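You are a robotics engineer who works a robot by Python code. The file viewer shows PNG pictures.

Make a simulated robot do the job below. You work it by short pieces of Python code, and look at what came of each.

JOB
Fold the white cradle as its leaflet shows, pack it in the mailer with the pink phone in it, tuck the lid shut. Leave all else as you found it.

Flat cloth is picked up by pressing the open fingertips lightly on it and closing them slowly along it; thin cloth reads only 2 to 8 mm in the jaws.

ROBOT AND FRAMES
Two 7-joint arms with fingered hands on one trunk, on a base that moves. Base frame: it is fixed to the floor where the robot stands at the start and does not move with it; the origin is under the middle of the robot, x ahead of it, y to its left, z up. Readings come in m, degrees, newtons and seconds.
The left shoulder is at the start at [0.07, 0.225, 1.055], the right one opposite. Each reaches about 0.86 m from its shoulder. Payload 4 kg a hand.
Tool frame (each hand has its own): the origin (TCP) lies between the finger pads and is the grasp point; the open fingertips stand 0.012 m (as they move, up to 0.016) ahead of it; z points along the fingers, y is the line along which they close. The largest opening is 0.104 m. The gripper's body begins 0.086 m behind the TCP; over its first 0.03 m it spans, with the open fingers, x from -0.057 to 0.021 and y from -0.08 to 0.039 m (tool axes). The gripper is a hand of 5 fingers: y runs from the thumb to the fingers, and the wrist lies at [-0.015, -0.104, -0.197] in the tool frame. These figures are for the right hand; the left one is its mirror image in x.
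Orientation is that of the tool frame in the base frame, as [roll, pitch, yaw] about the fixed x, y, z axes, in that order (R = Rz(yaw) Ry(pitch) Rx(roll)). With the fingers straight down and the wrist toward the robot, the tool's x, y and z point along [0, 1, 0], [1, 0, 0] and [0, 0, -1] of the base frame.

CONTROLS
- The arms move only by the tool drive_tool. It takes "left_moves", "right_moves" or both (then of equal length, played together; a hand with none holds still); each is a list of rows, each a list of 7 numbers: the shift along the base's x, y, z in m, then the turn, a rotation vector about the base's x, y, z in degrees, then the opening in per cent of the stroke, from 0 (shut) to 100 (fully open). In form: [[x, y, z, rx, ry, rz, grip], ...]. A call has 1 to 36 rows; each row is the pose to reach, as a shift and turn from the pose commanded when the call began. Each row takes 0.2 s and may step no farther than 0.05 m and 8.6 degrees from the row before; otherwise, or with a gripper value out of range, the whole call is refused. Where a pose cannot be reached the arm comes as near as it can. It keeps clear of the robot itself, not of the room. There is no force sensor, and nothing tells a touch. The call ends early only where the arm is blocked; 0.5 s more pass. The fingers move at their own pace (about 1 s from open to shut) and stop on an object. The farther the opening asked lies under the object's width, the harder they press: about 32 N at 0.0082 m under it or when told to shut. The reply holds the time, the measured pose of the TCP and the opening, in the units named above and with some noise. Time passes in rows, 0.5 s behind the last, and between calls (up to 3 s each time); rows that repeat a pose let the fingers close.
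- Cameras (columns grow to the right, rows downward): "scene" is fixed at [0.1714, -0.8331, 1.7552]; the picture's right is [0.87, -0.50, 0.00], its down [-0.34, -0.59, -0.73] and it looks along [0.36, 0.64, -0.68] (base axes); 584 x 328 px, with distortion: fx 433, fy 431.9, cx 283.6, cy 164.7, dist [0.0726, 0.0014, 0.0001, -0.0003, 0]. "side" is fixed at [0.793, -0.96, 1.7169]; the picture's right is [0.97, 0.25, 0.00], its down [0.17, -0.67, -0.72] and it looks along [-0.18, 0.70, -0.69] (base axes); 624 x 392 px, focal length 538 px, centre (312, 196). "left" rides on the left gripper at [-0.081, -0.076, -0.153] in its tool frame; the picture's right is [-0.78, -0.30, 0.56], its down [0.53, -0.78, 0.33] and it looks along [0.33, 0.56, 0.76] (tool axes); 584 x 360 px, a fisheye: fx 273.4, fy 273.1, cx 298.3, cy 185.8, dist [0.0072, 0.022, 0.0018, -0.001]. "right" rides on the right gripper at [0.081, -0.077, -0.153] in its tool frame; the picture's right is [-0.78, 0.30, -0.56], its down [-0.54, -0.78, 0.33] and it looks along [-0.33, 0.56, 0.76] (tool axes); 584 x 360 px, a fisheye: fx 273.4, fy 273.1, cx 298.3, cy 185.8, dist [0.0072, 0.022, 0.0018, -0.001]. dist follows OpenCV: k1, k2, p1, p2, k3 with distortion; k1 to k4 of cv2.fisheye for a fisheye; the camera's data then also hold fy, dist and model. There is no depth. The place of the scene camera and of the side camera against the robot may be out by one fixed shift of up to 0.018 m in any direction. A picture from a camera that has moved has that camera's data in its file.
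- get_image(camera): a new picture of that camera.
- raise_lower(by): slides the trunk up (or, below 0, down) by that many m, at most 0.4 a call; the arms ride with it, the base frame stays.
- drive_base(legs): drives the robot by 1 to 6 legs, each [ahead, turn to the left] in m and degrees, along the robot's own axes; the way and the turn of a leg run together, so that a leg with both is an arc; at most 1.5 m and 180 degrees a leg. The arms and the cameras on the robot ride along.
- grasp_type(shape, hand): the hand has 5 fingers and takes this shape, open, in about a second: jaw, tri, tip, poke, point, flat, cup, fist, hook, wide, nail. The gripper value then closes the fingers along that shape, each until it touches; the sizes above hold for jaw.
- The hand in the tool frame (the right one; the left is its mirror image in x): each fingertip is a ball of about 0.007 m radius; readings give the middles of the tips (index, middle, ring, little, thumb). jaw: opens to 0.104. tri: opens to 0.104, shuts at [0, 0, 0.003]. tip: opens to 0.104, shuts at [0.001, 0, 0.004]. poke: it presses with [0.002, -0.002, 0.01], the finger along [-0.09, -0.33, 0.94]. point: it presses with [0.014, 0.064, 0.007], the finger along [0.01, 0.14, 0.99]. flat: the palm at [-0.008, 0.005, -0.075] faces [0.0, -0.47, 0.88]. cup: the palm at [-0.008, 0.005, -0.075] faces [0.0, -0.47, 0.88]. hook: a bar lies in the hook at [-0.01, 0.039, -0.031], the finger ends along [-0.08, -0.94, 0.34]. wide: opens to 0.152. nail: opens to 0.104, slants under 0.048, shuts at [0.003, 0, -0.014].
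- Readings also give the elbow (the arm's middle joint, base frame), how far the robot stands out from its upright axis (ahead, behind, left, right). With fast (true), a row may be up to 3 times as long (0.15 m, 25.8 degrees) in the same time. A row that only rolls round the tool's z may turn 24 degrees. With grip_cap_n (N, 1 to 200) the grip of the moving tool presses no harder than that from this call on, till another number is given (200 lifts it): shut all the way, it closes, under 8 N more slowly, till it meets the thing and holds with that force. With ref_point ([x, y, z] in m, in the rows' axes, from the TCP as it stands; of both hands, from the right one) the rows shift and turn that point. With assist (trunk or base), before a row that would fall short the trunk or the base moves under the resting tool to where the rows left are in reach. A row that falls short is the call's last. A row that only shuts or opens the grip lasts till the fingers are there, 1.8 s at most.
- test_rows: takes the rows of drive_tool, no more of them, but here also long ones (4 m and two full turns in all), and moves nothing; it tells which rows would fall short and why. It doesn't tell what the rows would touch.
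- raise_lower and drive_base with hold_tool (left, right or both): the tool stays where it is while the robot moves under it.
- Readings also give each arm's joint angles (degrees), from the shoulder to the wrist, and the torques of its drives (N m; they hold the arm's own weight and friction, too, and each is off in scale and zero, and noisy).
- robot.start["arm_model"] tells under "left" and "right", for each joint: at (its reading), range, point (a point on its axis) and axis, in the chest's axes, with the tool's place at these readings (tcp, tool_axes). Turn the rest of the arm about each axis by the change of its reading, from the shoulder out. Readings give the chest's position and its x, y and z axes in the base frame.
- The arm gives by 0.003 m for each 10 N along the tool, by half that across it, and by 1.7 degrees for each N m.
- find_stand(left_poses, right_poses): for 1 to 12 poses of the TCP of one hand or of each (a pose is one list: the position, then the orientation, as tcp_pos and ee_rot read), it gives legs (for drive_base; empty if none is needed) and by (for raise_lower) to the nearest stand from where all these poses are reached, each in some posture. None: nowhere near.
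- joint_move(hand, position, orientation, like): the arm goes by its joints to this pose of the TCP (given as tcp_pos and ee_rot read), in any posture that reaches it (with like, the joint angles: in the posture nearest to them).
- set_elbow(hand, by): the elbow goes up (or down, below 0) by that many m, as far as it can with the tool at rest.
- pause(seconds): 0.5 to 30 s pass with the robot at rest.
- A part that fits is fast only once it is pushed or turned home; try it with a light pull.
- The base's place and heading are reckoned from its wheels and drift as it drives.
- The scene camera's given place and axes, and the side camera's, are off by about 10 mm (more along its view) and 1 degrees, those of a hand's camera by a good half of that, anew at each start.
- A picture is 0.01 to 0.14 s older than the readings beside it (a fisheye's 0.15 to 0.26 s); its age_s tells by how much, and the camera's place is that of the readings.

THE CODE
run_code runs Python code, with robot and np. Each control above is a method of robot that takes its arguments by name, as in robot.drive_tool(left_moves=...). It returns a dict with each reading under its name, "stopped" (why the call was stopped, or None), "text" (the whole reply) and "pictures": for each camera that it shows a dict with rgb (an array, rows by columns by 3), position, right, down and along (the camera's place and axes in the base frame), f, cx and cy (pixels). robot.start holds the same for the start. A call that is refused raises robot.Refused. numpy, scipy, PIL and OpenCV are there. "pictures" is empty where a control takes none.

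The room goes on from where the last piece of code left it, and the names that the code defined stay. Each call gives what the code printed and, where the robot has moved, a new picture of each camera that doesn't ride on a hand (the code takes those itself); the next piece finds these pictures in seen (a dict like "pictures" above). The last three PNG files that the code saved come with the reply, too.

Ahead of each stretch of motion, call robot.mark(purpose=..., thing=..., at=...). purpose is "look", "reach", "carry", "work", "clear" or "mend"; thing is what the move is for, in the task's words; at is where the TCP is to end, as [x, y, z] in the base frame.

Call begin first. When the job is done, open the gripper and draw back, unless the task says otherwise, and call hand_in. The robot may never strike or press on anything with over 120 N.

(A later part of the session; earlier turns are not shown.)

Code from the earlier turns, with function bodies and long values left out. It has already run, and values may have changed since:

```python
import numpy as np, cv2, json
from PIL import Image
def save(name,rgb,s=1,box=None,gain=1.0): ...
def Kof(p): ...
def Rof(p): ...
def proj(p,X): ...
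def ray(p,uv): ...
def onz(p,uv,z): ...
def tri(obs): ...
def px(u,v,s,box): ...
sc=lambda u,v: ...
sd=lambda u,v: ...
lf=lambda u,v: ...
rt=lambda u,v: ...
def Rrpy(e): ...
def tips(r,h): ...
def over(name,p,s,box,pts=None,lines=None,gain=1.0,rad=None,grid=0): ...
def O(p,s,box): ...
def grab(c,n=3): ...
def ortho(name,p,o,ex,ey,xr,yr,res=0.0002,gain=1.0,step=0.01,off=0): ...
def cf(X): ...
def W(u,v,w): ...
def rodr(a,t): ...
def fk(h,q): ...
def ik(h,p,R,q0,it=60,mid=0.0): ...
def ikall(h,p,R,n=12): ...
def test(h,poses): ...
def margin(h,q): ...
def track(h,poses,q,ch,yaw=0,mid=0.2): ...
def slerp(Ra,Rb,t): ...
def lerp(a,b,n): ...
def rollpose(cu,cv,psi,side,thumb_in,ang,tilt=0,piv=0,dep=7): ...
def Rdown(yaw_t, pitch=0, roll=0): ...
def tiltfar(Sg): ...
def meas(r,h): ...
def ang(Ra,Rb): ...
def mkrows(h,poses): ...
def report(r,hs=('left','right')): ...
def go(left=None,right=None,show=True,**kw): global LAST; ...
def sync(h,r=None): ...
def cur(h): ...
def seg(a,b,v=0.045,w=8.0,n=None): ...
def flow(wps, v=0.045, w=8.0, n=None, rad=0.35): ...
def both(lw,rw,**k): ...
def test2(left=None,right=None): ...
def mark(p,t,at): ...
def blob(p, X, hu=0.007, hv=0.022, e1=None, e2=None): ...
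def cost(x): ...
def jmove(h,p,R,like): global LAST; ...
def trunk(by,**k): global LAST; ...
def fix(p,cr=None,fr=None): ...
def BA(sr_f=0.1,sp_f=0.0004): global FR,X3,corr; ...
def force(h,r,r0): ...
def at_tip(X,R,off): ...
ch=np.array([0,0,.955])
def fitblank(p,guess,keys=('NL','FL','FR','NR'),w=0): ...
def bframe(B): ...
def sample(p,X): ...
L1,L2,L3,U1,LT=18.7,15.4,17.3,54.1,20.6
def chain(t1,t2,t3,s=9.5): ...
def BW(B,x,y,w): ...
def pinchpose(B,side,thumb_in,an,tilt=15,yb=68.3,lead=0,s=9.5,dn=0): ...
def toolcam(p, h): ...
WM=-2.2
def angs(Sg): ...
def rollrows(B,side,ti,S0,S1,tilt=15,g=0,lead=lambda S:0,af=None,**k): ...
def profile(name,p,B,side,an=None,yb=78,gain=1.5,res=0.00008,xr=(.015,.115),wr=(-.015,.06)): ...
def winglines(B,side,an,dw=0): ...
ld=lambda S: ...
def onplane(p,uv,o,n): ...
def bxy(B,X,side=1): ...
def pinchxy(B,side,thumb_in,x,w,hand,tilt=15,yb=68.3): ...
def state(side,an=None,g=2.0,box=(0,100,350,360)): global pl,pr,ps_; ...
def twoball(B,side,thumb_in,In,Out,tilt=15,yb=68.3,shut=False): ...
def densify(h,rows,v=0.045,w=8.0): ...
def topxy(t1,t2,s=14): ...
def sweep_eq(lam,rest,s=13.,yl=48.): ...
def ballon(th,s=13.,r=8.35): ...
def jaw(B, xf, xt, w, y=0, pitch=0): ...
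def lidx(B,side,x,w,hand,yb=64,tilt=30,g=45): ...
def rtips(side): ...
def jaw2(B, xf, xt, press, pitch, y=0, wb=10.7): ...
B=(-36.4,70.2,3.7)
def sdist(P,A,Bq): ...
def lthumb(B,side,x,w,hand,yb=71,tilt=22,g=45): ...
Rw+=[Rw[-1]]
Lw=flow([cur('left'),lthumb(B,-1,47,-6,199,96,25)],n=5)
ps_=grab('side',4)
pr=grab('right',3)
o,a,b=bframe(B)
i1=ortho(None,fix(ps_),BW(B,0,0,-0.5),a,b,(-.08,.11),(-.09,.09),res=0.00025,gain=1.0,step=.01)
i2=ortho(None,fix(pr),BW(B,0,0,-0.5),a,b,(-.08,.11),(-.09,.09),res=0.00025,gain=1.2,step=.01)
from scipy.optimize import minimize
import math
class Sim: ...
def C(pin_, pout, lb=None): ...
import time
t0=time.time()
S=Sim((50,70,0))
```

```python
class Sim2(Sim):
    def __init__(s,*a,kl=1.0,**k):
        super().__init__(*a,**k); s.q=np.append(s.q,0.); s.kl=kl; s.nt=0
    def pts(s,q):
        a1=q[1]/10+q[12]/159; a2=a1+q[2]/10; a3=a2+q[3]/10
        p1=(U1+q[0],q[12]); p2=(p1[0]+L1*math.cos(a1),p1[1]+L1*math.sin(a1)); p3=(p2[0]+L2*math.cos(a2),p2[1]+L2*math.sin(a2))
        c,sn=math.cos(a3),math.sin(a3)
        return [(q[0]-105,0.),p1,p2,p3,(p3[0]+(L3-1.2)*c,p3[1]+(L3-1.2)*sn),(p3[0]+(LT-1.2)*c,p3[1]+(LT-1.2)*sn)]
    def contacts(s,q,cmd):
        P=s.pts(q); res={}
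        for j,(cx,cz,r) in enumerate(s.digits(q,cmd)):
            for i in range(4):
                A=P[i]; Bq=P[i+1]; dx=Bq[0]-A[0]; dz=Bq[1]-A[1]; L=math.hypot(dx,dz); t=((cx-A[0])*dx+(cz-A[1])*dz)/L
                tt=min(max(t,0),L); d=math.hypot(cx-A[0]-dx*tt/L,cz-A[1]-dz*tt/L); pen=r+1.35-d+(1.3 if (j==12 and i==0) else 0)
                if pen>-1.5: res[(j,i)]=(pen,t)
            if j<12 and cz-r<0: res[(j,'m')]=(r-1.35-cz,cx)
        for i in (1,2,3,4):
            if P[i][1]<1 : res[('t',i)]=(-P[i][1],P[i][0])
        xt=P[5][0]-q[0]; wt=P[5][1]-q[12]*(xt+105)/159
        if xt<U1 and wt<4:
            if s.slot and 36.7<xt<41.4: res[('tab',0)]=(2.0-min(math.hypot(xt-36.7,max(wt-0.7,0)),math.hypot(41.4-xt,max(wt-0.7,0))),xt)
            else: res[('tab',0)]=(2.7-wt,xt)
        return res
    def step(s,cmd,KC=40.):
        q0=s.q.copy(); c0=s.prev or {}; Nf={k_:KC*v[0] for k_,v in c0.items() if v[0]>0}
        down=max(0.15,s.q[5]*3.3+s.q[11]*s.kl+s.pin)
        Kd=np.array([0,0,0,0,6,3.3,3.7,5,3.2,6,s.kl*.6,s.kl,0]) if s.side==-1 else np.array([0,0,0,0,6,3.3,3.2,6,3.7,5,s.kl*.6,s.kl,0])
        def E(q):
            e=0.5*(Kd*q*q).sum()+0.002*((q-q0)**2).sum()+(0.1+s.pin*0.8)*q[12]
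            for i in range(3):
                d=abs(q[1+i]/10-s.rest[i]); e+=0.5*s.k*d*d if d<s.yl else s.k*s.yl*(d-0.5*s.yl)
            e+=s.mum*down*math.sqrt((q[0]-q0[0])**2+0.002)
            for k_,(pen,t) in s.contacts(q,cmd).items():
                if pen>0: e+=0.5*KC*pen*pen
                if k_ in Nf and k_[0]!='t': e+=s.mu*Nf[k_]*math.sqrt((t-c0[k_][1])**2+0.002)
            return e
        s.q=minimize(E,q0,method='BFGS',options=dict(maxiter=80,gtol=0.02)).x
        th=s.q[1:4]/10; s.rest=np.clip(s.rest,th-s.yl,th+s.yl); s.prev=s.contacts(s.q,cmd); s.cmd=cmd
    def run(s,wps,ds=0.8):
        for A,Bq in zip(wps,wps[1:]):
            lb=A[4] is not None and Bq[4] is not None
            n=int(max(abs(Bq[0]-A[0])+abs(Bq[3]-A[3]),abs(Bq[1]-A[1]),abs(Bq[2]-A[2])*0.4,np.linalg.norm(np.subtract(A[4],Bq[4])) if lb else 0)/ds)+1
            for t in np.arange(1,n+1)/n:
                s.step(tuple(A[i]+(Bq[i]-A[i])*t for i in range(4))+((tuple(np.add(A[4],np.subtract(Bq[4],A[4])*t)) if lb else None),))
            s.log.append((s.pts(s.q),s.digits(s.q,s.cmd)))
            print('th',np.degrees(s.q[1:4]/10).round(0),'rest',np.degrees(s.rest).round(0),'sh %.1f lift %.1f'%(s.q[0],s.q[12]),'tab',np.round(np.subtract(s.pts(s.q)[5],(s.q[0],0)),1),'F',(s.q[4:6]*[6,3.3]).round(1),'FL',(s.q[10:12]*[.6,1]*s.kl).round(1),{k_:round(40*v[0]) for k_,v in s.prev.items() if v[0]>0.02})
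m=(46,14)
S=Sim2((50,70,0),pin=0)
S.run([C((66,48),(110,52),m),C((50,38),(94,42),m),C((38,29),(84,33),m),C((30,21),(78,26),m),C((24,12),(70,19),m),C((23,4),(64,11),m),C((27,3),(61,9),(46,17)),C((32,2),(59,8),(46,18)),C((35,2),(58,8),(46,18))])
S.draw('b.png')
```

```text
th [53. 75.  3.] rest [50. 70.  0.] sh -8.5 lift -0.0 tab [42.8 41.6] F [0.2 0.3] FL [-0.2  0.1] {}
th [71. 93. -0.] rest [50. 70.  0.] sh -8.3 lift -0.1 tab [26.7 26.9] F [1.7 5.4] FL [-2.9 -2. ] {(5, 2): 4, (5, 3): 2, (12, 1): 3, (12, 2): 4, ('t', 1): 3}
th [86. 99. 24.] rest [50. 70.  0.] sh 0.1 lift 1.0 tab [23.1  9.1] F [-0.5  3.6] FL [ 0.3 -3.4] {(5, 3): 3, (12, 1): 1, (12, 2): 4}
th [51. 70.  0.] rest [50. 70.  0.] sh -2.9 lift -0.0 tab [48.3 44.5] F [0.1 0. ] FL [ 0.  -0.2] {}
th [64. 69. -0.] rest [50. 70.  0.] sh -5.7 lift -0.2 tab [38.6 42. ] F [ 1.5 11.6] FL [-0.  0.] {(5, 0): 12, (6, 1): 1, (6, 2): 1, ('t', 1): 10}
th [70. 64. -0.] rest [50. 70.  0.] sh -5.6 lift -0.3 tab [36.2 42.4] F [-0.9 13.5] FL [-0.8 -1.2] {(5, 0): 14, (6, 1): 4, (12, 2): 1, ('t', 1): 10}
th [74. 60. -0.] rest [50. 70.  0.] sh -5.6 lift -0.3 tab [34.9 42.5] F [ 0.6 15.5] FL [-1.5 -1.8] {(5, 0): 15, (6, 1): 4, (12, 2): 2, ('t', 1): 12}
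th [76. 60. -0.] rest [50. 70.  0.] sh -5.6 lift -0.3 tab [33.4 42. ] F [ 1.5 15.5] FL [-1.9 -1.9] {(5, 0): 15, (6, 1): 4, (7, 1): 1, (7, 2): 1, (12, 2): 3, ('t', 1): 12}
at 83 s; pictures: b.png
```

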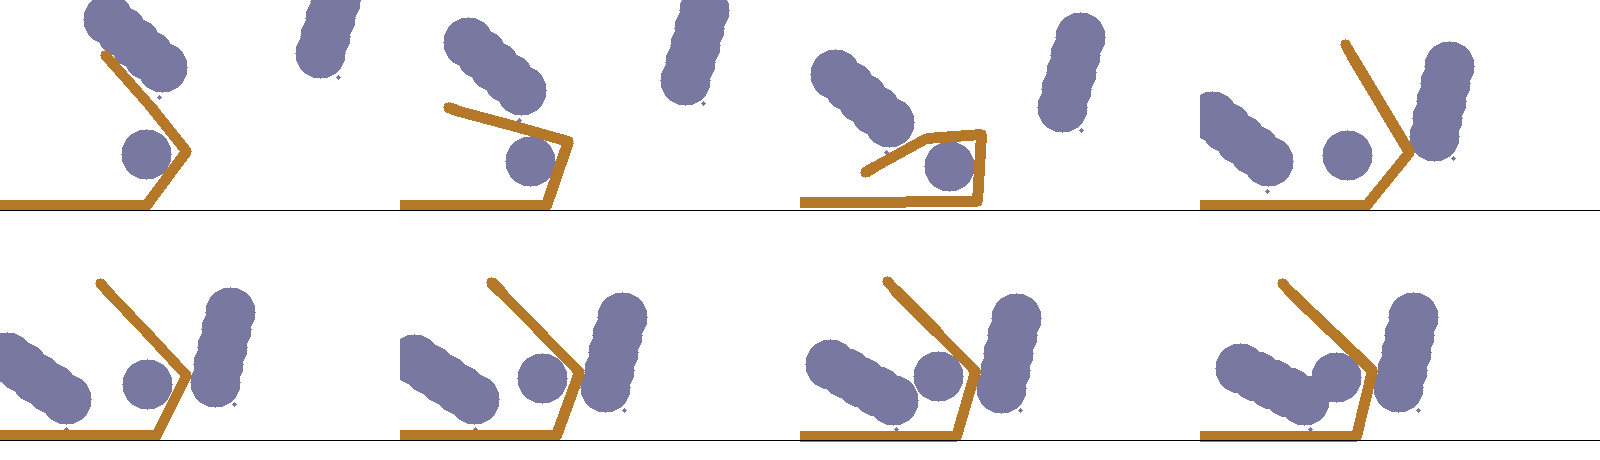

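```python
import io,contextlib
def quiet(f):
    b_=io.StringIO()
    with contextlib.redirect_stdout(b_): f()
    return b_.getvalue().strip().split('\n')
def squeeze(wedge,mu,k=100,pitch=7.5,show=False):
    S=Sim2((47,77,0),pin=0,mu=mu,k=k)
    th=np.radians([88,92+np.degrees(np.arcsin((18.7-wedge)/32.7))-5,10]); S.q[1:4]=th*10
    P=S.pts(S.q); d=np.subtract(P[4],P[3]); d/=np.linalg.norm(d); m=np.array(P[4])-5*d+8.35*np.array([d[1],-d[0]])-[0,1.8]; m=tuple(m)
    f=lambda xf,xt:C((xf,6),(xt,6+(xt-xf)*np.tan(np.radians(pitch))),m)
    S.q[5]=3
    out=quiet(lambda:S.run([f(8,63.4),f(9,63.2),f(15,63),f(19,62.3),f(23.5,61.3),f(27,60.5),f(30,60)],ds=0.7))
    if show: print('\n'.join(out)); S.draw('b.png')
    return out[0][:60]+' -> '+out[-1][:75]
for mu in (0.2,0.4,0.8):
    for we in (8,10,12,14):
        print(mu,we,squeeze(we,mu))
squeeze(12,0.4,show=True)
```

```text
0.2 8 th [ 84. 106.  14.] rest [47. 77.  0.] sh -0.0 lift -0.2 tab -> th [ 79. 130.  -4.] rest [47. 83.  0.] sh -0.1 lift -0.2 tab [26.7  2.2] F 
0.2 10 th [ 84. 103.  12.] rest [47. 77.  0.] sh -0.0 lift -0.2 tab -> th [ 79. 130.  -4.] rest [47. 83.  0.] sh -0.2 lift -0.2 tab [26.8  2.2] F 
0.2 12 th [ 84. 101.  11.] rest [47. 77.  0.] sh -0.0 lift -0.2 tab -> th [79. 88. 18.] rest [47. 77.  0.] sh -0.3 lift -0.3 tab [23.5 20.2] F [2.
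0.2 14 th [84. 99. 10.] rest [47. 77.  0.] sh -0.0 lift -0.2 tab [2 -> th [79. 89. 13.] rest [47. 77.  0.] sh -0.3 lift -0.3 tab [23.1 20.6] F [2.
0.4 8 th [ 84. 106.  14.] rest [47. 77.  0.] sh -0.0 lift -0.2 tab -> th [ 81. 133. -12.] rest [47. 86.  0.] sh 0.1 lift -0.2 tab [26.3  2.3] F [
0.4 10 th [ 84. 104.  12.] rest [47. 77.  0.] sh -0.0 lift -0.2 tab -> th [ 81. 133. -12.] rest [47. 86.  0.] sh 0.1 lift -0.2 tab [26.4  2.3] F [
0.4 12 th [ 84. 101.  11.] rest [47. 77.  0.] sh -0.0 lift -0.2 tab -> th [78. 84. 33.] rest [47. 77.  0.] sh 0.0 lift -0.3 tab [24.6 17.7] F [0.5
0.4 14 th [84. 99. 10.] rest [47. 77.  0.] sh -0.0 lift -0.2 tab [2 -> th [81. 87. 14.] rest [47. 77.  0.] sh -0.1 lift -0.3 tab [22.5 20.4] F [1.
0.8 8 th [ 84. 106.  14.] rest [47. 77.  0.] sh -0.0 lift -0.2 tab -> th [ 83. 135. -17.] rest [47. 88.  0.] sh 0.5 lift -0.2 tab [26.   2.3] F [
0.8 10 th [ 84. 104.  12.] rest [47. 77.  0.] sh -0.0 lift -0.2 tab -> th [79. 75. 71.] rest [47. 77. 24.] sh 0.5 lift -0.2 tab [30.3 10.9] F [0.7
0.8 12 th [ 84. 101.  11.] rest [47. 77.  0.] sh -0.0 lift -0.2 tab -> th [81. 85. 30.] rest [47. 77.  0.] sh 0.5 lift -0.3 tab [23.6 16.7] F [-2.
0.8 14 th [84. 99. 10.] rest [47. 77.  0.] sh -0.0 lift -0.2 tab [2 -> th [80. 86. 28.] rest [47. 77.  0.] sh 0.4 lift -0.3 tab [23.6 17.3] F [-1.
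th [ 84. 101.  11.] rest [47. 77.  0.] sh -0.0 lift -0.2 tab [22.1 11.6] F [1.1 8. ] FL [-0.5  1.4] {(5, 0): 8, (6, 1): 2, (12, 3): 2, ('t', 1): 7}
th [ 85. 101.  11.] rest [47. 77.  0.] sh 0.0 lift -0.2 tab [21.9 11.5] F [-0.1  8.3] FL [-0.5  1.4] {(5, 0): 8, (6, 1): 3, (12, 3): 2, ('t', 1): 8}
th [ 84. 100.  13.] rest [47. 77.  0.] sh 0.1 lift -0.2 tab [22.1 11.8] F [-0.   8.2] FL [-0.4  1.7] {(0, 3): 2, (5, 0): 9, (6, 1): 5, (12, 3): 2, ('t', 1): 8}
th [82. 93. 18.] rest [47. 77.  0.] sh 0.1 lift -0.3 tab [22.5 15.6] F [-0.1  8.1] FL [0.1 5.1] {(0, 3): 5, (5, 0): 12, (6, 1): 10, (12, 3): 5, ('t', 1): 10}
th [80. 91. 20.] rest [47. 77.  0.] sh 0.1 lift -0.3 tab [23. 17.] F [0.3 8. ] FL [0.5 6.3] {(0, 3): 2, (1, 3): 7, (5, 0): 13, (6, 1): 13, (12, 3): 6, ('t', 1): 12}
th [78. 84. 33.] rest [47. 77.  0.] sh 0.0 lift -0.3 tab [24.6 17.7] F [0.5 7.8] FL [0.7 7.1] {(1, 3): 9, (5, 0): 15, (6, 1): 15, (12, 3): 7, ('t', 1): 12}
at 83 s; pictures: b.png
```

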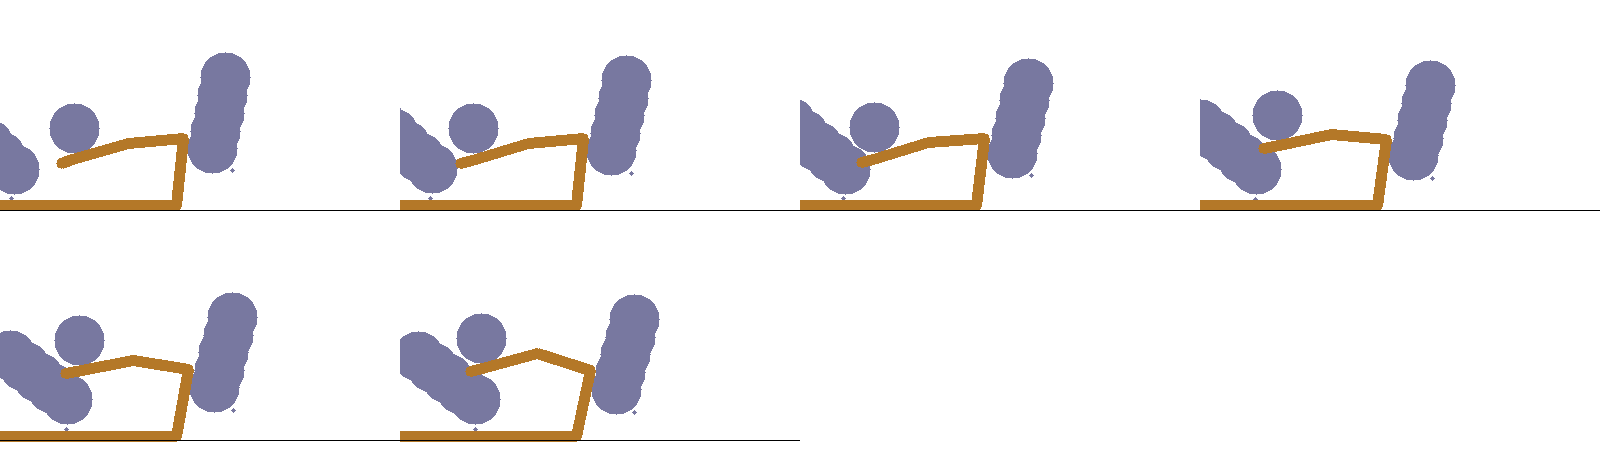

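```python
def Cm(x,w,pt,h,lb=None):
    t=math.radians(pt); return (x-3.2*math.sin(t),w+3.2*math.cos(t),pt,h,lb)
S=Sim2((50,70,0),pin=6,mu=0.35)
P=S.pts(S.q); print(np.round(P,1))
S.run([Cm(53,37,22,19),Cm(53,37,22,9),Cm(53,37,22,1),Cm(62,32,22,1),Cm(69,26,22,1),Cm(75,20,22,1),Cm(80,15,22,1),Cm(83,11,24,1),Cm(84,7,26,1)])
S.draw('b.png')
for j in robot.start['arm_model']['right']['joints'] if 'joints' in robot.start['arm_model']['right'] else robot.start['arm_model']['right']: print(j if not isinstance(j,dict) else j['range'],end=' ')
```

```text
[[-105.     0. ]
 [  54.1    0. ]
 [  66.1   14.3]
 [  58.4   27.7]
 [  50.4   41.6]
 [  48.7   44.5]]
th [50. 70. -0.] rest [50. 70.  0.] sh -0.0 lift -0.1 tab [48.8 44.3] F [-0. -0.] FL [-0. -0.] {('t', 1): 5}
th [50. 69. -1.] rest [50. 70.  0.] sh -0.0 lift -0.1 tab [49.4 44.7] F [ 0. -0.] FL [-0. -0.] {(0, 3): 23, (6, 3): 23, ('t', 1): 5}
th [28. 77.  9.] rest [50. 70.  0.] sh 0.1 lift -0.2 tab [58.7 41.1] F [-0.9  2.6] FL [-0. -0.] {(0, 3): 23, (6, 3): 23, ('t', 1): 8}
th [ 9. 81. 20.] rest [50. 70.  0.] sh 0.1 lift -0.3 tab [66.2 36.4] F [-1.   4.7] FL [-0. -0.] {(0, 3): 23, (6, 3): 24, ('t', 1): 10}
th [ 0. 70. 34.] rest [47. 70.  0.] sh 0.2 lift -0.2 tab [73.1 33.2] F [-0.4 10.2] FL [-0. -0.] {(0, 3): 22, (6, 3): 24, ('t', 1): 10, ('t', 2): 6}
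th [-0. 52. 45.] rest [47. 70.  0.] sh 0.1 lift -0.2 tab [80.  31.1] F [ 2.1 14.1] FL [-0. -0.] {(0, 3): 22, (6, 3): 25, ('t', 1): 8, ('t', 2): 11}
th [-0. 33. 66.] rest [47. 70. 19.] sh 0.1 lift -0.2 tab [83.  27.2] F [ 2.8 13.1] FL [-0. -0.] {(0, 3): 21, (6, 3): 26, ('t', 1): 6, ('t', 2): 12}
th [-1. 26. 71.] rest [46. 70. 24.] sh -0.0 lift -0.1 tab [85.  25.3] F [ 3.8 17.5] FL [-0. -0.] {(0, 3): 14, (5, 2): 14, (6, 3): 27, ('t', 1): 6, ('t', 2): 17}
at range point axis slides tcp tool_axes A P lo hi
at 83 s; pictures: b.png
```

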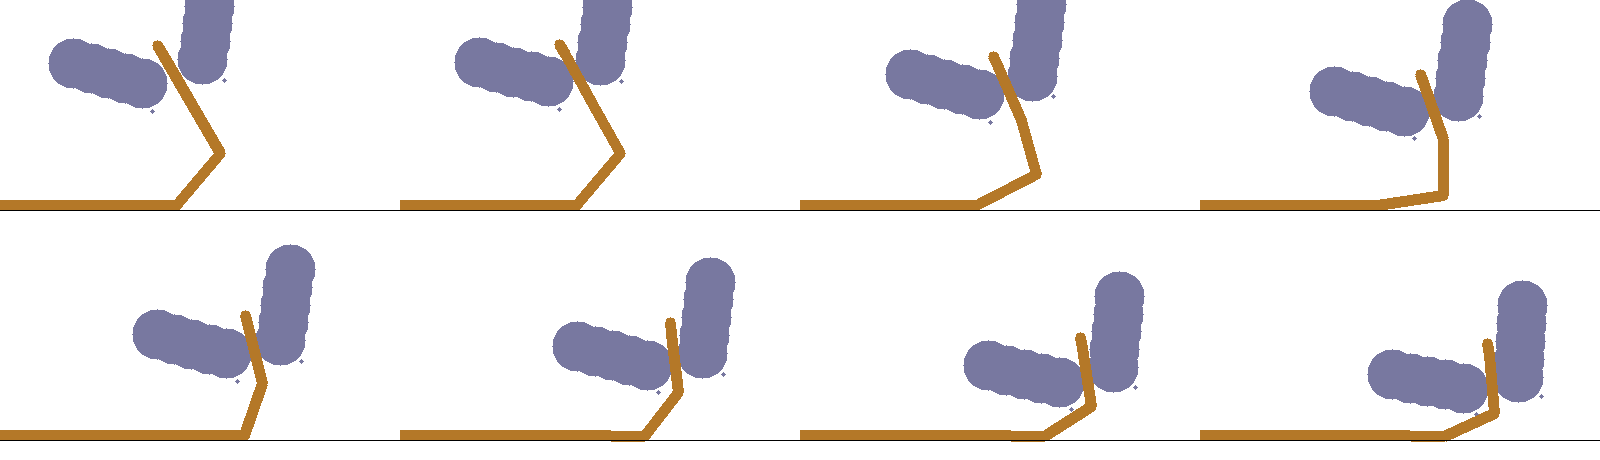

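```python
am=robot.start['arm_model']; print(am['left']['range'],am['right']['range'])
def lb_at(t3,s=12.5,push=0): return (88.2+s*np.cos(np.radians(t3))+(8.35-push)*np.sin(np.radians(t3)),s*np.sin(np.radians(t3))-(8.35-push)*np.cos(np.radians(t3)))
for mu in (0.25,0.6):
    S=Sim2((50,70,0),pin=0,mu=mu,slot=False)
    m0=lb_at(10)
    S.run([C((-32,12),(38,30),m0),C((-32,6),(42,28),m0),C((-32,6),(68,24),m0),C((-30,6),(84,15),m0),C((-30,6),(84,4),m0),C((-33,7),(75,-2),m0),
       C((-33,7),(75,-2),lb_at(45,push=4)),C((-33,7),(75,-2),lb_at(80,push=6)),C((-33,7),(75,-2),lb_at(105,push=7)),C((-33,7),(75,-2),lb_at(120,push=8))],ds=1.0)
    print()
S.draw('b.png')
for hand in (215,240,255,270,285):
    for tilt in (10,25):
        print(hand,tilt,end=' '); test2(flow([cur('left'),lthumb(B,-1,100,10,hand,66,tilt)]))
```

```text
[[-66.0, 170.0], [-23.0, 147.0], [-147.0, 147.0], [2.0, 144.0], [-164.0, 164.0], [-115.0, 115.0], [-172.0, 172.0]] [[-66.0, 170.0], [-23.0, 147.0], [-147.0, 147.0], [2.0, 144.0], [-164.0, 164.0], [-115.0, 115.0], [-172.0, 172.0]]
th [50. 70. -0.] rest [50. 70.  0.] sh 0.0 lift -0.1 tab [48.7 44.4] F [-0.4  8.1] FL [-0. -0.] {(5, 0): 8, ('t', 1): 4}
th [21. 51. -0.] rest [50. 70.  0.] sh -0.1 lift -0.1 tab [82.4 39.6] F [-0.3  7.6] FL [-0. -0.] {(5, 0): 7, (11, 2): 1, (11, 3): 1, ('t', 1): 4}
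th [  0.  35. -10.] rest [47. 70.  0.] sh 0.1 lift -0.1 tab [103.   16.9] F [-1.8  7.5] FL [-0. -0.] {(5, 0): 5, (11, 3): 3, ('t', 1): 4, ('t', 2): 1}
th [-0.  2.  4.] rest [47. 48.  0.] sh 0.2 lift -0.0 tab [107.5   2.3] F [0.1 9.5] FL [ 0.2 -0.6] {(5, 0): 1, (6, 2): 9, ('t', 1): 1, ('t', 2): 8}
th [-1.  5.  3.] rest [46. 48.  0.] sh 0.0 lift -0.0 tab [107.4   2.6] F [ 3.6 20.8] FL [ 0.  -0.4] {(6, 2): 15, (11, 2): 6, ('t', 1): 1, ('t', 2): 20}
th [-1. 10. 27.] rest [46. 48.  0.] sh -0.1 lift -0.0 tab [103.7  13.4] F [ 0.1 22. ] FL [ 1.7 -3.1] {(6, 2): 4, (11, 2): 18, (12, 3): 3, ('t', 1): 1, ('t', 2): 18}
th [-1. 18. 38.] rest [46. 48.  0.] sh -0.2 lift -0.1 tab [98.9 19.6] F [-2.  23.5] FL [ 5.2 -2.8] {(11, 2): 23, (12, 3): 6, ('t', 1): 2, ('t', 2): 19}
th [-0. 58.  2.] rest [46. 48.  0.] sh 0.8 lift -0.2 tab [90.8 29.4] F [-15.1  20.8] FL [ 2.7 -0.8] {(6, 1): 4, (11, 2): 22, (12, 3): 3, ('t', 1): 7, ('t', 2): 13}
th [ 0. 64. -3.] rest [46. 48.  0.] sh 1.5 lift -0.3 tab [89.1 30.5] F [-14.2  20.5] FL [ 3.8 -1. ] {(6, 1): 10, (11, 1): 1, (11, 2): 19, (12, 2): 2, (12, 3): 2, ('t', 1): 10, ('t', 2): 10}

th [50. 70. -0.] rest [50. 70.  0.] sh 0.0 lift -0.1 tab [48.7 44.4] F [-0.4  8.1] FL [-0. -0.] {(5, 0): 8, ('t', 1): 4}
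th [15. 54. -0.] rest [50. 70.  0.] sh -0.3 lift -0.1 tab [85.  36.9] F [1.5 7.8] FL [-0. -0.] {(5, 0): 5, ('t', 1): 6}
th [  0.  34. -11.] rest [47. 70.  0.] sh -0.2 lift -0.1 tab [103.2  16.5] F [-1.4  7.3] FL [-0. -0.] {(5, 0): 6, (11, 3): 3, ('t', 1): 4}
th [-1.  2.  4.] rest [46. 49.  0.] sh -0.1 lift -0.0 tab [107.5   2.4] F [-0.4  9.5] FL [ 0.1 -0.5] {(5, 0): 1, (6, 2): 9, ('t', 1): 1, ('t', 2): 8}
th [-2.  4.  4.] rest [45. 49.  0.] sh -0.8 lift -0.0 tab [107.4   2.5] F [10.5 21. ] FL [-0.1 -0.4] {(6, 2): 18, (11, 2): 2, ('t', 2): 21}
th [-1.  8. 30.] rest [45. 49.  0.] sh -1.4 lift -0.0 tab [103.7  12.7] F [ 6.3 22.2] FL [ 1.4 -3.2] {(6, 2): 11, (11, 2): 10, (12, 3): 3, ('t', 1): 1, ('t', 2): 19}
th [-1. 10. 48.] rest [45. 49.  1.] sh -1.9 lift -0.0 tab [98.9 17.8] F [ 4.  22.8] FL [ 4.7 -3.5] {(6, 2): 7, (11, 2): 15, (12, 3): 6, ('t', 1): 1, ('t', 2): 19}
th [-2.  8. 65.] rest [45. 49. 18.] sh -2.3 lift -0.0 tab [94.2 19.7] F [ 3.3 22.1] FL [ 6.9 -1. ] {(6, 2): 9, (11, 2): 12, (12, 3): 7, ('t', 1): 1, ('t', 2): 21}
th [-2.  6. 75.] rest [45. 49. 28.] sh -2.7 lift -0.0 tab [91.6 19.7] F [ 3.  21.3] FL [8.2 1.3] {(6, 2): 13, (11, 2): 8, (12, 3): 8, ('t', 2): 23}

215 10 4 rows: every row is in reach
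215 25 3 rows: every row is in reach
240 10 7 rows: every row is in reach
240 25 7 rows: every row is in reach
255 10 9 rows: every row is in reach
255 25 8 rows: every row is in reach
270 10 11 rows: every row is in reach
270 25 10 rows: every row is in reach
285 10 12 rows: every row is in reach
285 25 12 rows: every row is in reach
at 83 s; pictures: scene, side, b.png
```

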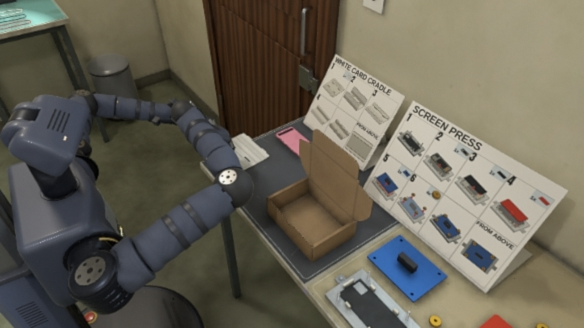

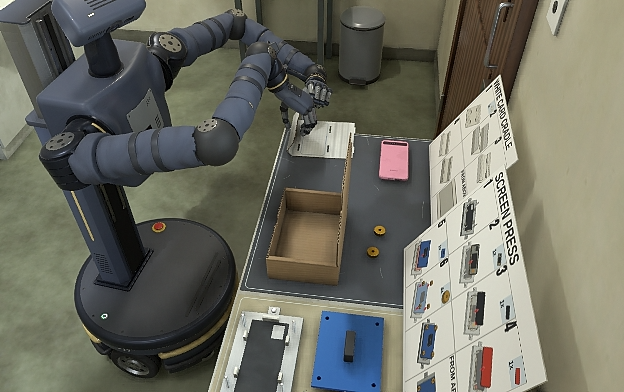

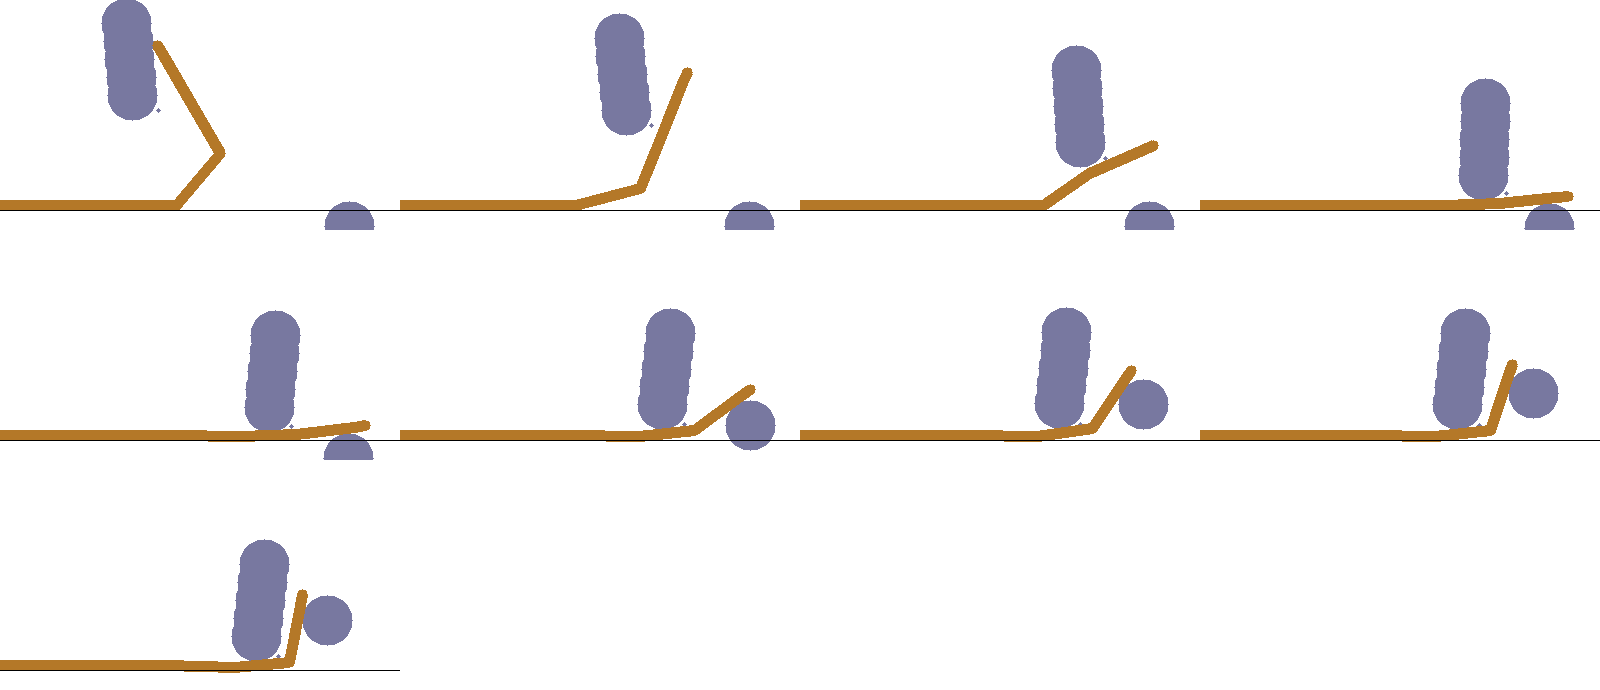

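```python
for mu in (0.2,0.5):
    S=Sim2((50,70,0),pin=0,mu=mu,slot=False)
    m0=lb_at(10); f0=(-30,6)
    out=quiet(lambda:S.run([C((-32,12),(38,30),m0),C((-32,6),(42,28),m0),C((-32,6),(68,24),m0),C(f0,(83,15),m0),C(f0,(83,4),m0),C(f0,(81,-5),m0),
       C(f0,(81,-5),lb_at(45,push=4)),C(f0,(80,-5),lb_at(80,push=8)),C(f0,(78,-5),lb_at(105,push=10)),C(f0,(77,-5),lb_at(110,push=15))],ds=1.2))
    print('\n'.join(out[-4:])); print()
def final(set3,mu,lbs,show=False):
    S=Sim2((46,48,set3),pin=0,mu=mu)
    f=lambda xf,xt,m,wt=11.5:C((xf,5),(xt,wt),m)
    out=quiet(lambda:S.run([f(4,78,(70,45),12),f(4,63,(56,42)),f(6,63,lbs[0]),f(10,63,lbs[1]),f(20,62.5,lbs[1]),f(27,61.5,lbs[2]),f(32,60,lbs[2]),f(36,58,lbs[3])],ds=0.9))
    if show: print('\n'.join(out)); S.draw('b.png')
    return out[2][:80]+' -> '+out[-1][:82]
lbs=[(42,32),(38,24),(42,24),(44,20)]
for s3 in (25,35,45,55):
    for mu in (0.2,0.5): print(s3,mu,final(s3,mu,lbs))
final(45,0.35,lbs,True)
```

```text
th [-2. 25. 10.] rest [45. 49.  0.] sh 0.3 lift -0.1 tab [103.3  16. ] F [-7.1 27.7] FL [ 0.6 -1.3] {(6, 2): 71, (11, 2): 43, (12, 3): 1, ('t', 1): 3, ('t', 2): 24}
th [-2. 32. 23.] rest [45. 49.  0.] sh 0.5 lift -0.1 tab [97.4 23. ] F [-7.9 29. ] FL [ 4.7 -2.3] {(6, 2): 65, (11, 2): 36, (12, 3): 5, ('t', 1): 4, ('t', 2): 24}
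th [-1. 42. 13.] rest [45. 49.  0.] sh 0.5 lift -0.1 tab [95.8 25.2] F [-7.8 29.7] FL [ 6.6 -3.1] {(6, 2): 60, (11, 2): 32, (12, 3): 7, ('t', 1): 4, ('t', 2): 23}
th [-1. 46. -5.] rest [45. 49.  0.] sh 0.5 lift -0.1 tab [98.5 22.9] F [-7.7 29.5] FL [ 7.2 -5.3] {(6, 2): 59, (11, 2): 33, (12, 2): 5, (12, 3): 4, ('t', 1): 5, ('t', 2): 20}

th [-1.  2. 37.] rest [46. 48.  0.] sh -0.5 lift -0.0 tab [103.6  11.6] F [ 2.1 27.3] FL [ 1.9 -4.4] {(6, 2): 11, (11, 3): 14, (12, 3): 5, ('t', 2): 16, ('t', 3): 7}
th [-2.  4. 63.] rest [45. 48. 16.] sh -0.7 lift -0.0 tab [96.4 17.6] F [ 1.4 27. ] FL [ 5.9 -3.5] {(6, 2): 18, (11, 2): 8, (11, 3): 8, (12, 3): 7, ('t', 2): 23}
th [-2.  4. 79.] rest [45. 48. 32.] sh -1.0 lift -0.0 tab [91.2 19.1] F [ 4.  26.8] FL [8.4 0.2] {(6, 2): 19, (11, 2): 9, (11, 3): 6, (12, 3): 8, ('t', 2): 25, ('t', 3): 2}
th [-2.  4. 82.] rest [45. 48. 35.] sh -1.4 lift -0.0 tab [90.2 19.2] F [ 4.5 26.8] FL [11.1  2.6] {(6, 2): 19, (8, 3): 2, (11, 2): 8, (12, 3): 11, ('t', 2): 24, ('t', 3): 5}

25 0.2 th [100.  77.  25.] rest [53. 48. 25.] sh 2.2 lift 0.1 tab [17.4 11.6] F [-7.1   -> th [154.  21. -17.] rest [109.  48.  25.] sh 26.8 lift -0.0 tab [ 3.8 16.3] F [-8.
25 0.5 th [85. 85. 30.] rest [46. 48. 25.] sh -0.1 lift -0.3 tab [22.5 14.2] F [-0.6  9 -> th [98. 64. 13.] rest [51. 48. 25.] sh 0.3 lift -0.5 tab [17.6 24.9] F [ 0.7 10.5]
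35 0.2 th [101.  77.  35.] rest [54. 48. 35.] sh 2.1 lift 0.1 tab [19.   8.6] F [-7.3   -> th [137.  49.  21.] rest [100.  48.  35.] sh 26.6 lift -0.2 tab [7.9 2.2] F [-10.5
35 0.5 th [86. 85. 38.] rest [46. 48. 35.] sh -0.2 lift -0.3 tab [23.2 11.9] F [-2.2  9 -> th [94. 71.  9.] rest [47. 48. 35.] sh 0.3 lift -0.5 tab [18.6 24.3] F [ 2.5 10.1]
45 0.2 th [99. 78. 45.] rest [52. 48. 45.] sh 2.1 lift 0.1 tab [21.3  6.1] F [-7.   5.1 -> th [137.  45.  29.] rest [101.  48.  45.] sh 25.9 lift -0.2 tab [8.3 2.1] F [-10.6
45 0.5 th [85. 84. 47.] rest [46. 48. 45.] sh -0.1 lift -0.3 tab [25.1  9.7] F [-1.7 10 -> th [ 88.  55. 126.] rest [46. 48. 79.] sh 0.4 lift -0.3 tab [42.2  8.3] F [5.3 9.6
55 0.2 th [101.  76.  55.] rest [54. 48. 55.] sh 2.2 lift 0.2 tab [23.3  3.6] F [-7.1   -> th [138.  42.  34.] rest [102.  48.  55.] sh 25.5 lift -0.2 tab [8.6 2.1] F [-10.5
55 0.5 th [84. 80. 62.] rest [46. 48. 55.] sh -0.0 lift -0.3 tab [27.8  8.5] F [-1.1  9 -> th [ 88.  56. 126.] rest [46. 48. 79.] sh 0.4 lift -0.3 tab [42.2  8.2] F [5.4 9.6
th [80. 48. 45.] rest [46. 48. 45.] sh -0.3 lift 0.5 tab [28.4 33.2] F [1.4 4.7] FL [0. 0.] {(0, 0): 48, (5, 0): 47, (5, 'm'): 4, (6, 1): 2, (7, 1): 1, (7, 2): 1}
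th [85. 67. 45.] rest [46. 48. 45.] sh -0.2 lift 0.2 tab [23.5 20. ] F [-3.4  5. ] FL [0.4 2.2] {(0, 0): 46, (5, 0): 50, (5, 'm'): 9, (6, 1): 3, (12, 2): 1, (12, 3): 1}
th [99. 78. 45.] rest [52. 48. 45.] sh 1.5 lift 0.1 tab [21.4  6.2] F [-9.1  5.1] FL [0.3 3.5] {(0, 0): 44, (5, 0): 50, (5, 'm'): 10, (6, 1): 2, (12, 2): 3, (12, 3): 1}
th [133.  43.  43.] rest [86. 48. 45.] sh 11.2 lift 0.3 tab [10.8  2.9] F [-6.6  6.6] FL [ 0. -0.] {(0, 0): 44, (5, 0): 48, (5, 'm'): 7, (6, 1): 7}
th [142.  25.  51.] rest [95. 48. 45.] sh 16.3 lift 0.1 tab [9.1 2.7] F [-8.2  8.3] FL [-0.  0.] {(0, 0): 41, (0, 3): 5, (5, 0): 51, (5, 'm'): 10, (6, 1): 12, ('tab', 0): 3}
th [149.   9.  62.] rest [102.  48.  45.] sh 20.8 lift -0.0 tab [8.9 2.5] F [-9.5 10.3] FL [-0.  0.] {(0, 0): 39, (0, 3): 8, (5, 0): 54, (5, 'm'): 11, (6, 1): 8, (6, 2): 8, ('t', 1): 1, ('tab', 0): 6}
th [140.  40.  31.] rest [102.  48.  45.] sh 24.7 lift -0.2 tab [7.8 2.1] F [-11.6  14.2] FL [-0.  0.] {(0, 0): 36, (0, 3): 15, (5, 0): 60, (5, 'm'): 8, (6, 2): 19, (11, 1): 1, (11, 2): 1, ('t', 1): 7, ('tab', 0): 18}
at 83 s; pictures: b.png
```

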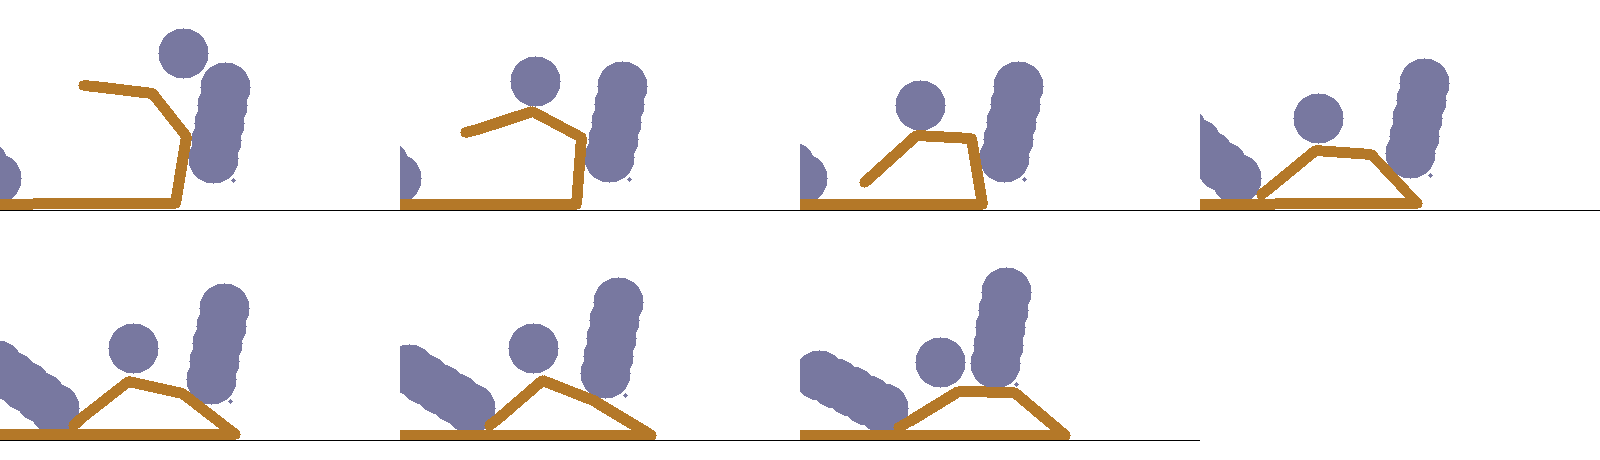

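```python
def digits2(s,q,cmd):
    X,Wz,pt,h,lb=cmd; t=math.radians(pt); u=(math.cos(t),math.sin(t)); z=(math.sin(t),-math.cos(t)); out=[]
    for sg,i in ((-1,6),(1,8)):
        fing=(sg==-1)==(s.side==-1)
        yy=sg*h+q[i]; zz=3.2+q[i+1]; c=(X+q[4]+u[0]*yy+z[0]*zz,Wz+q[5]+u[1]*yy+z[1]*zz)
        al=math.radians((48-0.55*(abs(yy)-7.5)) if fing else (31-0.6*(abs(yy)-7.5)))
        d=lambda A:(z[0]*math.cos(A)-sg*u[0]*math.sin(A),z[1]*math.cos(A)-sg*u[1]*math.sin(A))
        D=d(al); N=d(al-math.radians(53))
        for m in (0,5,10,15,20): out.append((c[0]-m*D[0],c[1]-m*D[1],7.))
        out.append((c[0]+6*N[0],c[1]+6*N[1],3.))
    if lb is not None: out.append((lb[0]+q[10],lb[1]+q[11],7.))
    return out
Sim2.digits=digits2
def final(set3,mu,lbs,show=False,r2=48):
    S=Sim2((46,r2,set3),pin=0,mu=mu)
    f=lambda xf,xt,m,wf=4,wt=11:C((xf,wf),(xt,wt),m)
    out=quiet(lambda:S.run([f(4,78,(66,45),12,19),f(4,78,(66,45)),f(4,63,(56,42)),f(6,63,lbs[0]),f(10,63,lbs[1]),f(20,62.5,lbs[1]),f(27,61.5,lbs[2]),f(32,60,lbs[2]),f(34,59,lbs[3])],ds=0.9))
    if show: print('\n'.join(out)); S.draw('b.png')
    return out[3][:70]+' -> '+out[-1][:82]
lbs=[(42,32),(38,22.5),(42,23),(44,20)]
for s3 in (25,35,45,55):
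    for mu in (0.2,0.5): print(s3,mu,final(s3,mu,lbs))
final(45,0.3,lbs,True)
```

```text
25 0.2 th [84. 89. 31.] rest [46. 48. 25.] sh -0.3 lift -0.3 tab [23.1 12. ]  -> th [101.  55.  16.] rest [54. 48. 25.] sh -0.2 lift -0.4 tab [17.3 26.8] F [-1.2 1
25 0.5 th [85. 88. 31.] rest [46. 48. 25.] sh 0.1 lift -0.3 tab [22.7 11.9] F -> th [97. 67.  6.] rest [50. 48. 25.] sh 0.6 lift -0.5 tab [17.9 25.6] F [-0.5 12.5]
35 0.2 th [84. 88. 41.] rest [46. 48. 35.] sh -0.3 lift -0.3 tab [24.5  9.7]  -> th [ 85. 104.  76.] rest [46. 57. 42.] sh -0.1 lift -0.3 tab [38.7 -3.4] F [ 2.4 1
35 0.5 th [87. 87. 38.] rest [46. 48. 35.] sh 0.1 lift -0.3 tab [23.4  9.8] F -> th [ 87.  65. 110.] rest [46. 48. 63.] sh 0.8 lift -0.3 tab [38.8  6.5] F [ 3.3 11
45 0.2 th [83. 86. 54.] rest [46. 48. 45.] sh -0.3 lift -0.3 tab [26.9  8.4]  -> th [ 83.  55. 121.] rest [46. 48. 74.] sh -0.2 lift -0.3 tab [41.4  9.6] F [ 7.3 1
45 0.5 th [85. 85. 52.] rest [46. 48. 45.] sh -0.0 lift -0.3 tab [26.   8.1]  -> th [ 86.  68. 108.] rest [46. 48. 61.] sh 0.7 lift -0.3 tab [38.8  5.8] F [ 3.3 11
55 0.2 th [81. 81. 67.] rest [46. 48. 55.] sh -0.3 lift -0.3 tab [29.5  8.4]  -> th [ 83.  55. 121.] rest [46. 48. 74.] sh -0.2 lift -0.3 tab [41.3  9.7] F [ 7.4 1
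55 0.5 th [84. 81. 65.] rest [46. 48. 55.] sh -0.0 lift -0.3 tab [28.7  7.6]  -> th [ 86.  68. 108.] rest [46. 48. 61.] sh 0.6 lift -0.3 tab [39.   5.9] F [ 3.3 11
th [46. 48. 45.] rest [46. 48. 45.] sh 0.0 lift -0.2 tab [51.4 41.4] F [-0.  11.3] FL [-0. -0.] {(5, 0): 11, ('t', 1): 8}
th [81. 48. 45.] rest [46. 48. 45.] sh -0.1 lift -0.2 tab [28.  32.2] F [ 2.1 11.7] FL [-0. -0.] {(5, 0): 11, (6, 1): 4, ('t', 1): 8}
th [85. 67. 45.] rest [46. 48. 45.] sh -0.2 lift -0.2 tab [23.7 20.1] F [-0.6 11.7] FL [0.4 2. ] {(5, 0): 11, (6, 1): 2, (12, 2): 1, (12, 3): 1, ('t', 1): 10}
th [84. 85. 53.] rest [46. 48. 45.] sh -0.1 lift -0.3 tab [26.5  8.1] F [-0.3 11.4] FL [-2.2  3.8] {(5, 0): 12, (6, 1): 3, (12, 3): 4, ('t', 1): 12}
th [85. 84. 52.] rest [46. 48. 45.] sh 0.1 lift -0.3 tab [26.1  8.4] F [ 0.3 11.6] FL [-2.5  3.8] {(5, 0): 12, (6, 1): 4, (12, 3): 4, ('t', 1): 13}
th [81. 77. 76.] rest [46. 48. 45.] sh 0.2 lift -0.3 tab [31.4  8. ] F [ 1.7 10.6] FL [-4.1  4.1] {(0, 3): 3, (5, 0): 14, (6, 1): 10, (12, 3): 6, ('t', 1): 12}
th [ 83.  66. 103.] rest [46. 48. 56.] sh 0.2 lift -0.3 tab [37.3  7.8] F [ 3.5 10.9] FL [-4.3  3.1] {(0, 3): 4, (5, 0): 14, (6, 1): 13, (12, 3): 5, ('t', 1): 12}
th [ 85.  60. 118.] rest [46. 48. 71.] sh 0.2 lift -0.3 tab [40.9  8. ] F [ 6.1 11.1] FL [-5.6  2.4] {(0, 3): 3, (5, 0): 13, (6, 1): 13, (12, 3): 6, ('t', 1): 12}
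at 83 s; pictures: b.png
```

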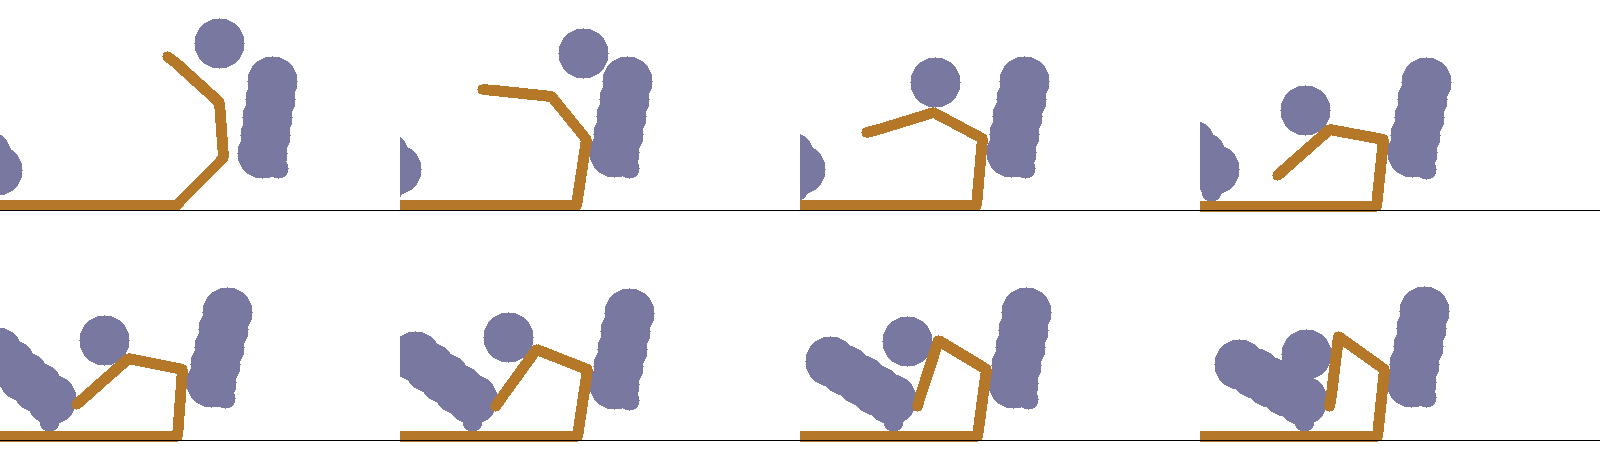

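```python
def prebend(mu,pt,s0,dx=0,dz=0,h=-0.2,show=False,Sg=108,k=100,pin=5,end=3,yl=47):
    S=Sim2((50,70,0),pin=pin,mu=mu,k=k,yl=yl)
    def pc(t1,al,Sg,s=s0):
        p=chain(t1,al-t1,Sg-al,s=s)[3]; return p
    p=pc(50,120,120); wp=[Cm(p[0],p[1],pt[0],19),Cm(p[0],p[1],pt[0],9),Cm(p[0],p[1],pt[0],h)]
    for t1,al,sg,dn,pp in ((25,100,115,1,pt[0]),(0,72,110,2,pt[0]),(0,48,Sg,3,pt[1]),(0,25,Sg,4,pt[1]),(0,end,Sg,6,pt[1])):
        p=pc(t1,al,sg); wp.append(Cm(p[0]+dx,p[1]-dn+dz,pp,h))
    out=quiet(lambda:S.run(wp,ds=1.0))
    if show: print('\n'.join(out)); S.draw('b.png')
    return out[-1][:200]
for pt in ((20,22),(28,34)):
    for s0 in (11,14):
        for mu in (0.2,0.4):
            print(pt,s0,mu,prebend(mu,pt,s0))
```

```text
(20, 22) 11 0.2 th [-1. 34. 52.] rest [46. 70.  5.] sh 0.1 lift -0.1 tab [87.7 27.1] F [ 3.3 20.6] FL [-0. -0.] {(0, 3): 19, (5, 2): 21, (6, 3): 19, (7, 3): 10, (8, 3): 1, ('t', 1): 6, ('t', 2): 20}
(20, 22) 11 0.4 th [-1.  8. 88.] rest [46. 55. 41.] sh 0.1 lift -0.1 tab [86.3 20.9] F [ 5.4 14.2] FL [-0. -0.] {(0, 3): 22, (5, 2): 8, (6, 3): 31, ('t', 1): 5, ('t', 2): 14}
(20, 22) 14 0.2 th [-1. 41. 46.] rest [46. 70.  0.] sh 0.1 lift -0.2 tab [85.9 28.9] F [ 1.9 17.7] FL [-0. -0.] {(0, 3): 21, (5, 2): 14, (6, 3): 22, (7, 3): 8, ('t', 1): 6, ('t', 2): 16}
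(20, 22) 14 0.4 th [ -0.   2. 102.] rest [46. 49. 55.] sh 0.1 lift -0.1 tab [83.5 19. ] F [ 1.9 10.7] FL [-0. -0.] {(0, 3): 25, (6, 3): 29, ('t', 1): 5, ('t', 2): 11}
(28, 34) 11 0.2 th [-1. 21. 77.] rest [46. 68. 30.] sh 0.3 lift -0.1 tab [85.  24.1] F [ 3.7 18.4] FL [-0. -0.] {(0, 3): 24, (5, 2): 17, (6, 3): 21, (7, 3): 12, ('t', 1): 5, ('t', 2): 18}
(28, 34) 11 0.4 th [-1.  8. 94.] rest [46. 55. 47.] sh 0.3 lift -0.1 tab [84.4 20.7] F [ 3.  14.7] FL [-0. -0.] {(0, 3): 24, (5, 2): 10, (6, 3): 28, (7, 3): 4, ('t', 1): 5, ('t', 2): 15}
(28, 34) 14 0.2 th [-1. 29. 71.] rest [46. 70. 24.] sh 0.2 lift -0.1 tab [83.2 26.1] F [ 2.  16.5] FL [-0. -0.] {(0, 3): 23, (5, 2): 12, (6, 3): 25, (7, 3): 7, ('t', 1): 5, ('t', 2): 16}
(28, 34) 14 0.4 th [ -0.   2. 106.] rest [47. 49. 59.] sh 0.3 lift -0.1 tab [82.1 18.6] F [-0.6 10.6] FL [-0. -0.] {(0, 3): 26, (6, 3): 29, ('t', 1): 5, ('t', 2): 11}
at 83 s; pictures: none, as the robot has not moved
```

```python
B=(-42.8,73.4,2.2)
def rp(x,w,pt,g,y=-8,side=-1):
    # right hand: middle between the ball centres at (x,w); pt>0 = outer digit higher
    R=Rdown(B[2],pitch=side*pt); return (BW(B,side*x,y,w+WM)-R@np.array([0,0,.0032]),R,g)
def pcen(t1,al,Sg,s=13): return chain(t1,al-t1,Sg-al,s=s)[3]
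p=pcen(51,122,122); print(p)
A0=rp(p[0],p[1],30,22)
path=[]
for t1,al,sg,dn,pp in ((25,100,116,1,31),(0,72,111,2,32),(0,48,109,3,35),(0,25,109,4,37),(0,4,110,5.5,38)):
    p=pcen(t1,al,sg); path.append(rp(p[0],p[1]-dn,pp,0)); print(p.round(1))
k0=lidx(B,-1,12,22,195,yb=30,tilt=40); k1=lidx(B,-1,12,4.5,195,yb=27,tilt=40)
Lw=flow([cur('left'),k0,k1],v=0.025)
Rw=flow([cur('right'),A0],n=len(Lw))
test2(Lw,Rw+path)
print(ch)
```

```text
[50.8186 38.6172]
[62.7 34.8]
[72.9 26.8]
[78.9 23.7]
[82.5 18.8]
[83.7 13.3]
9 rows: every row is in reach
[0.    0.    0.955]
at 83 s; pictures: scene, side
```

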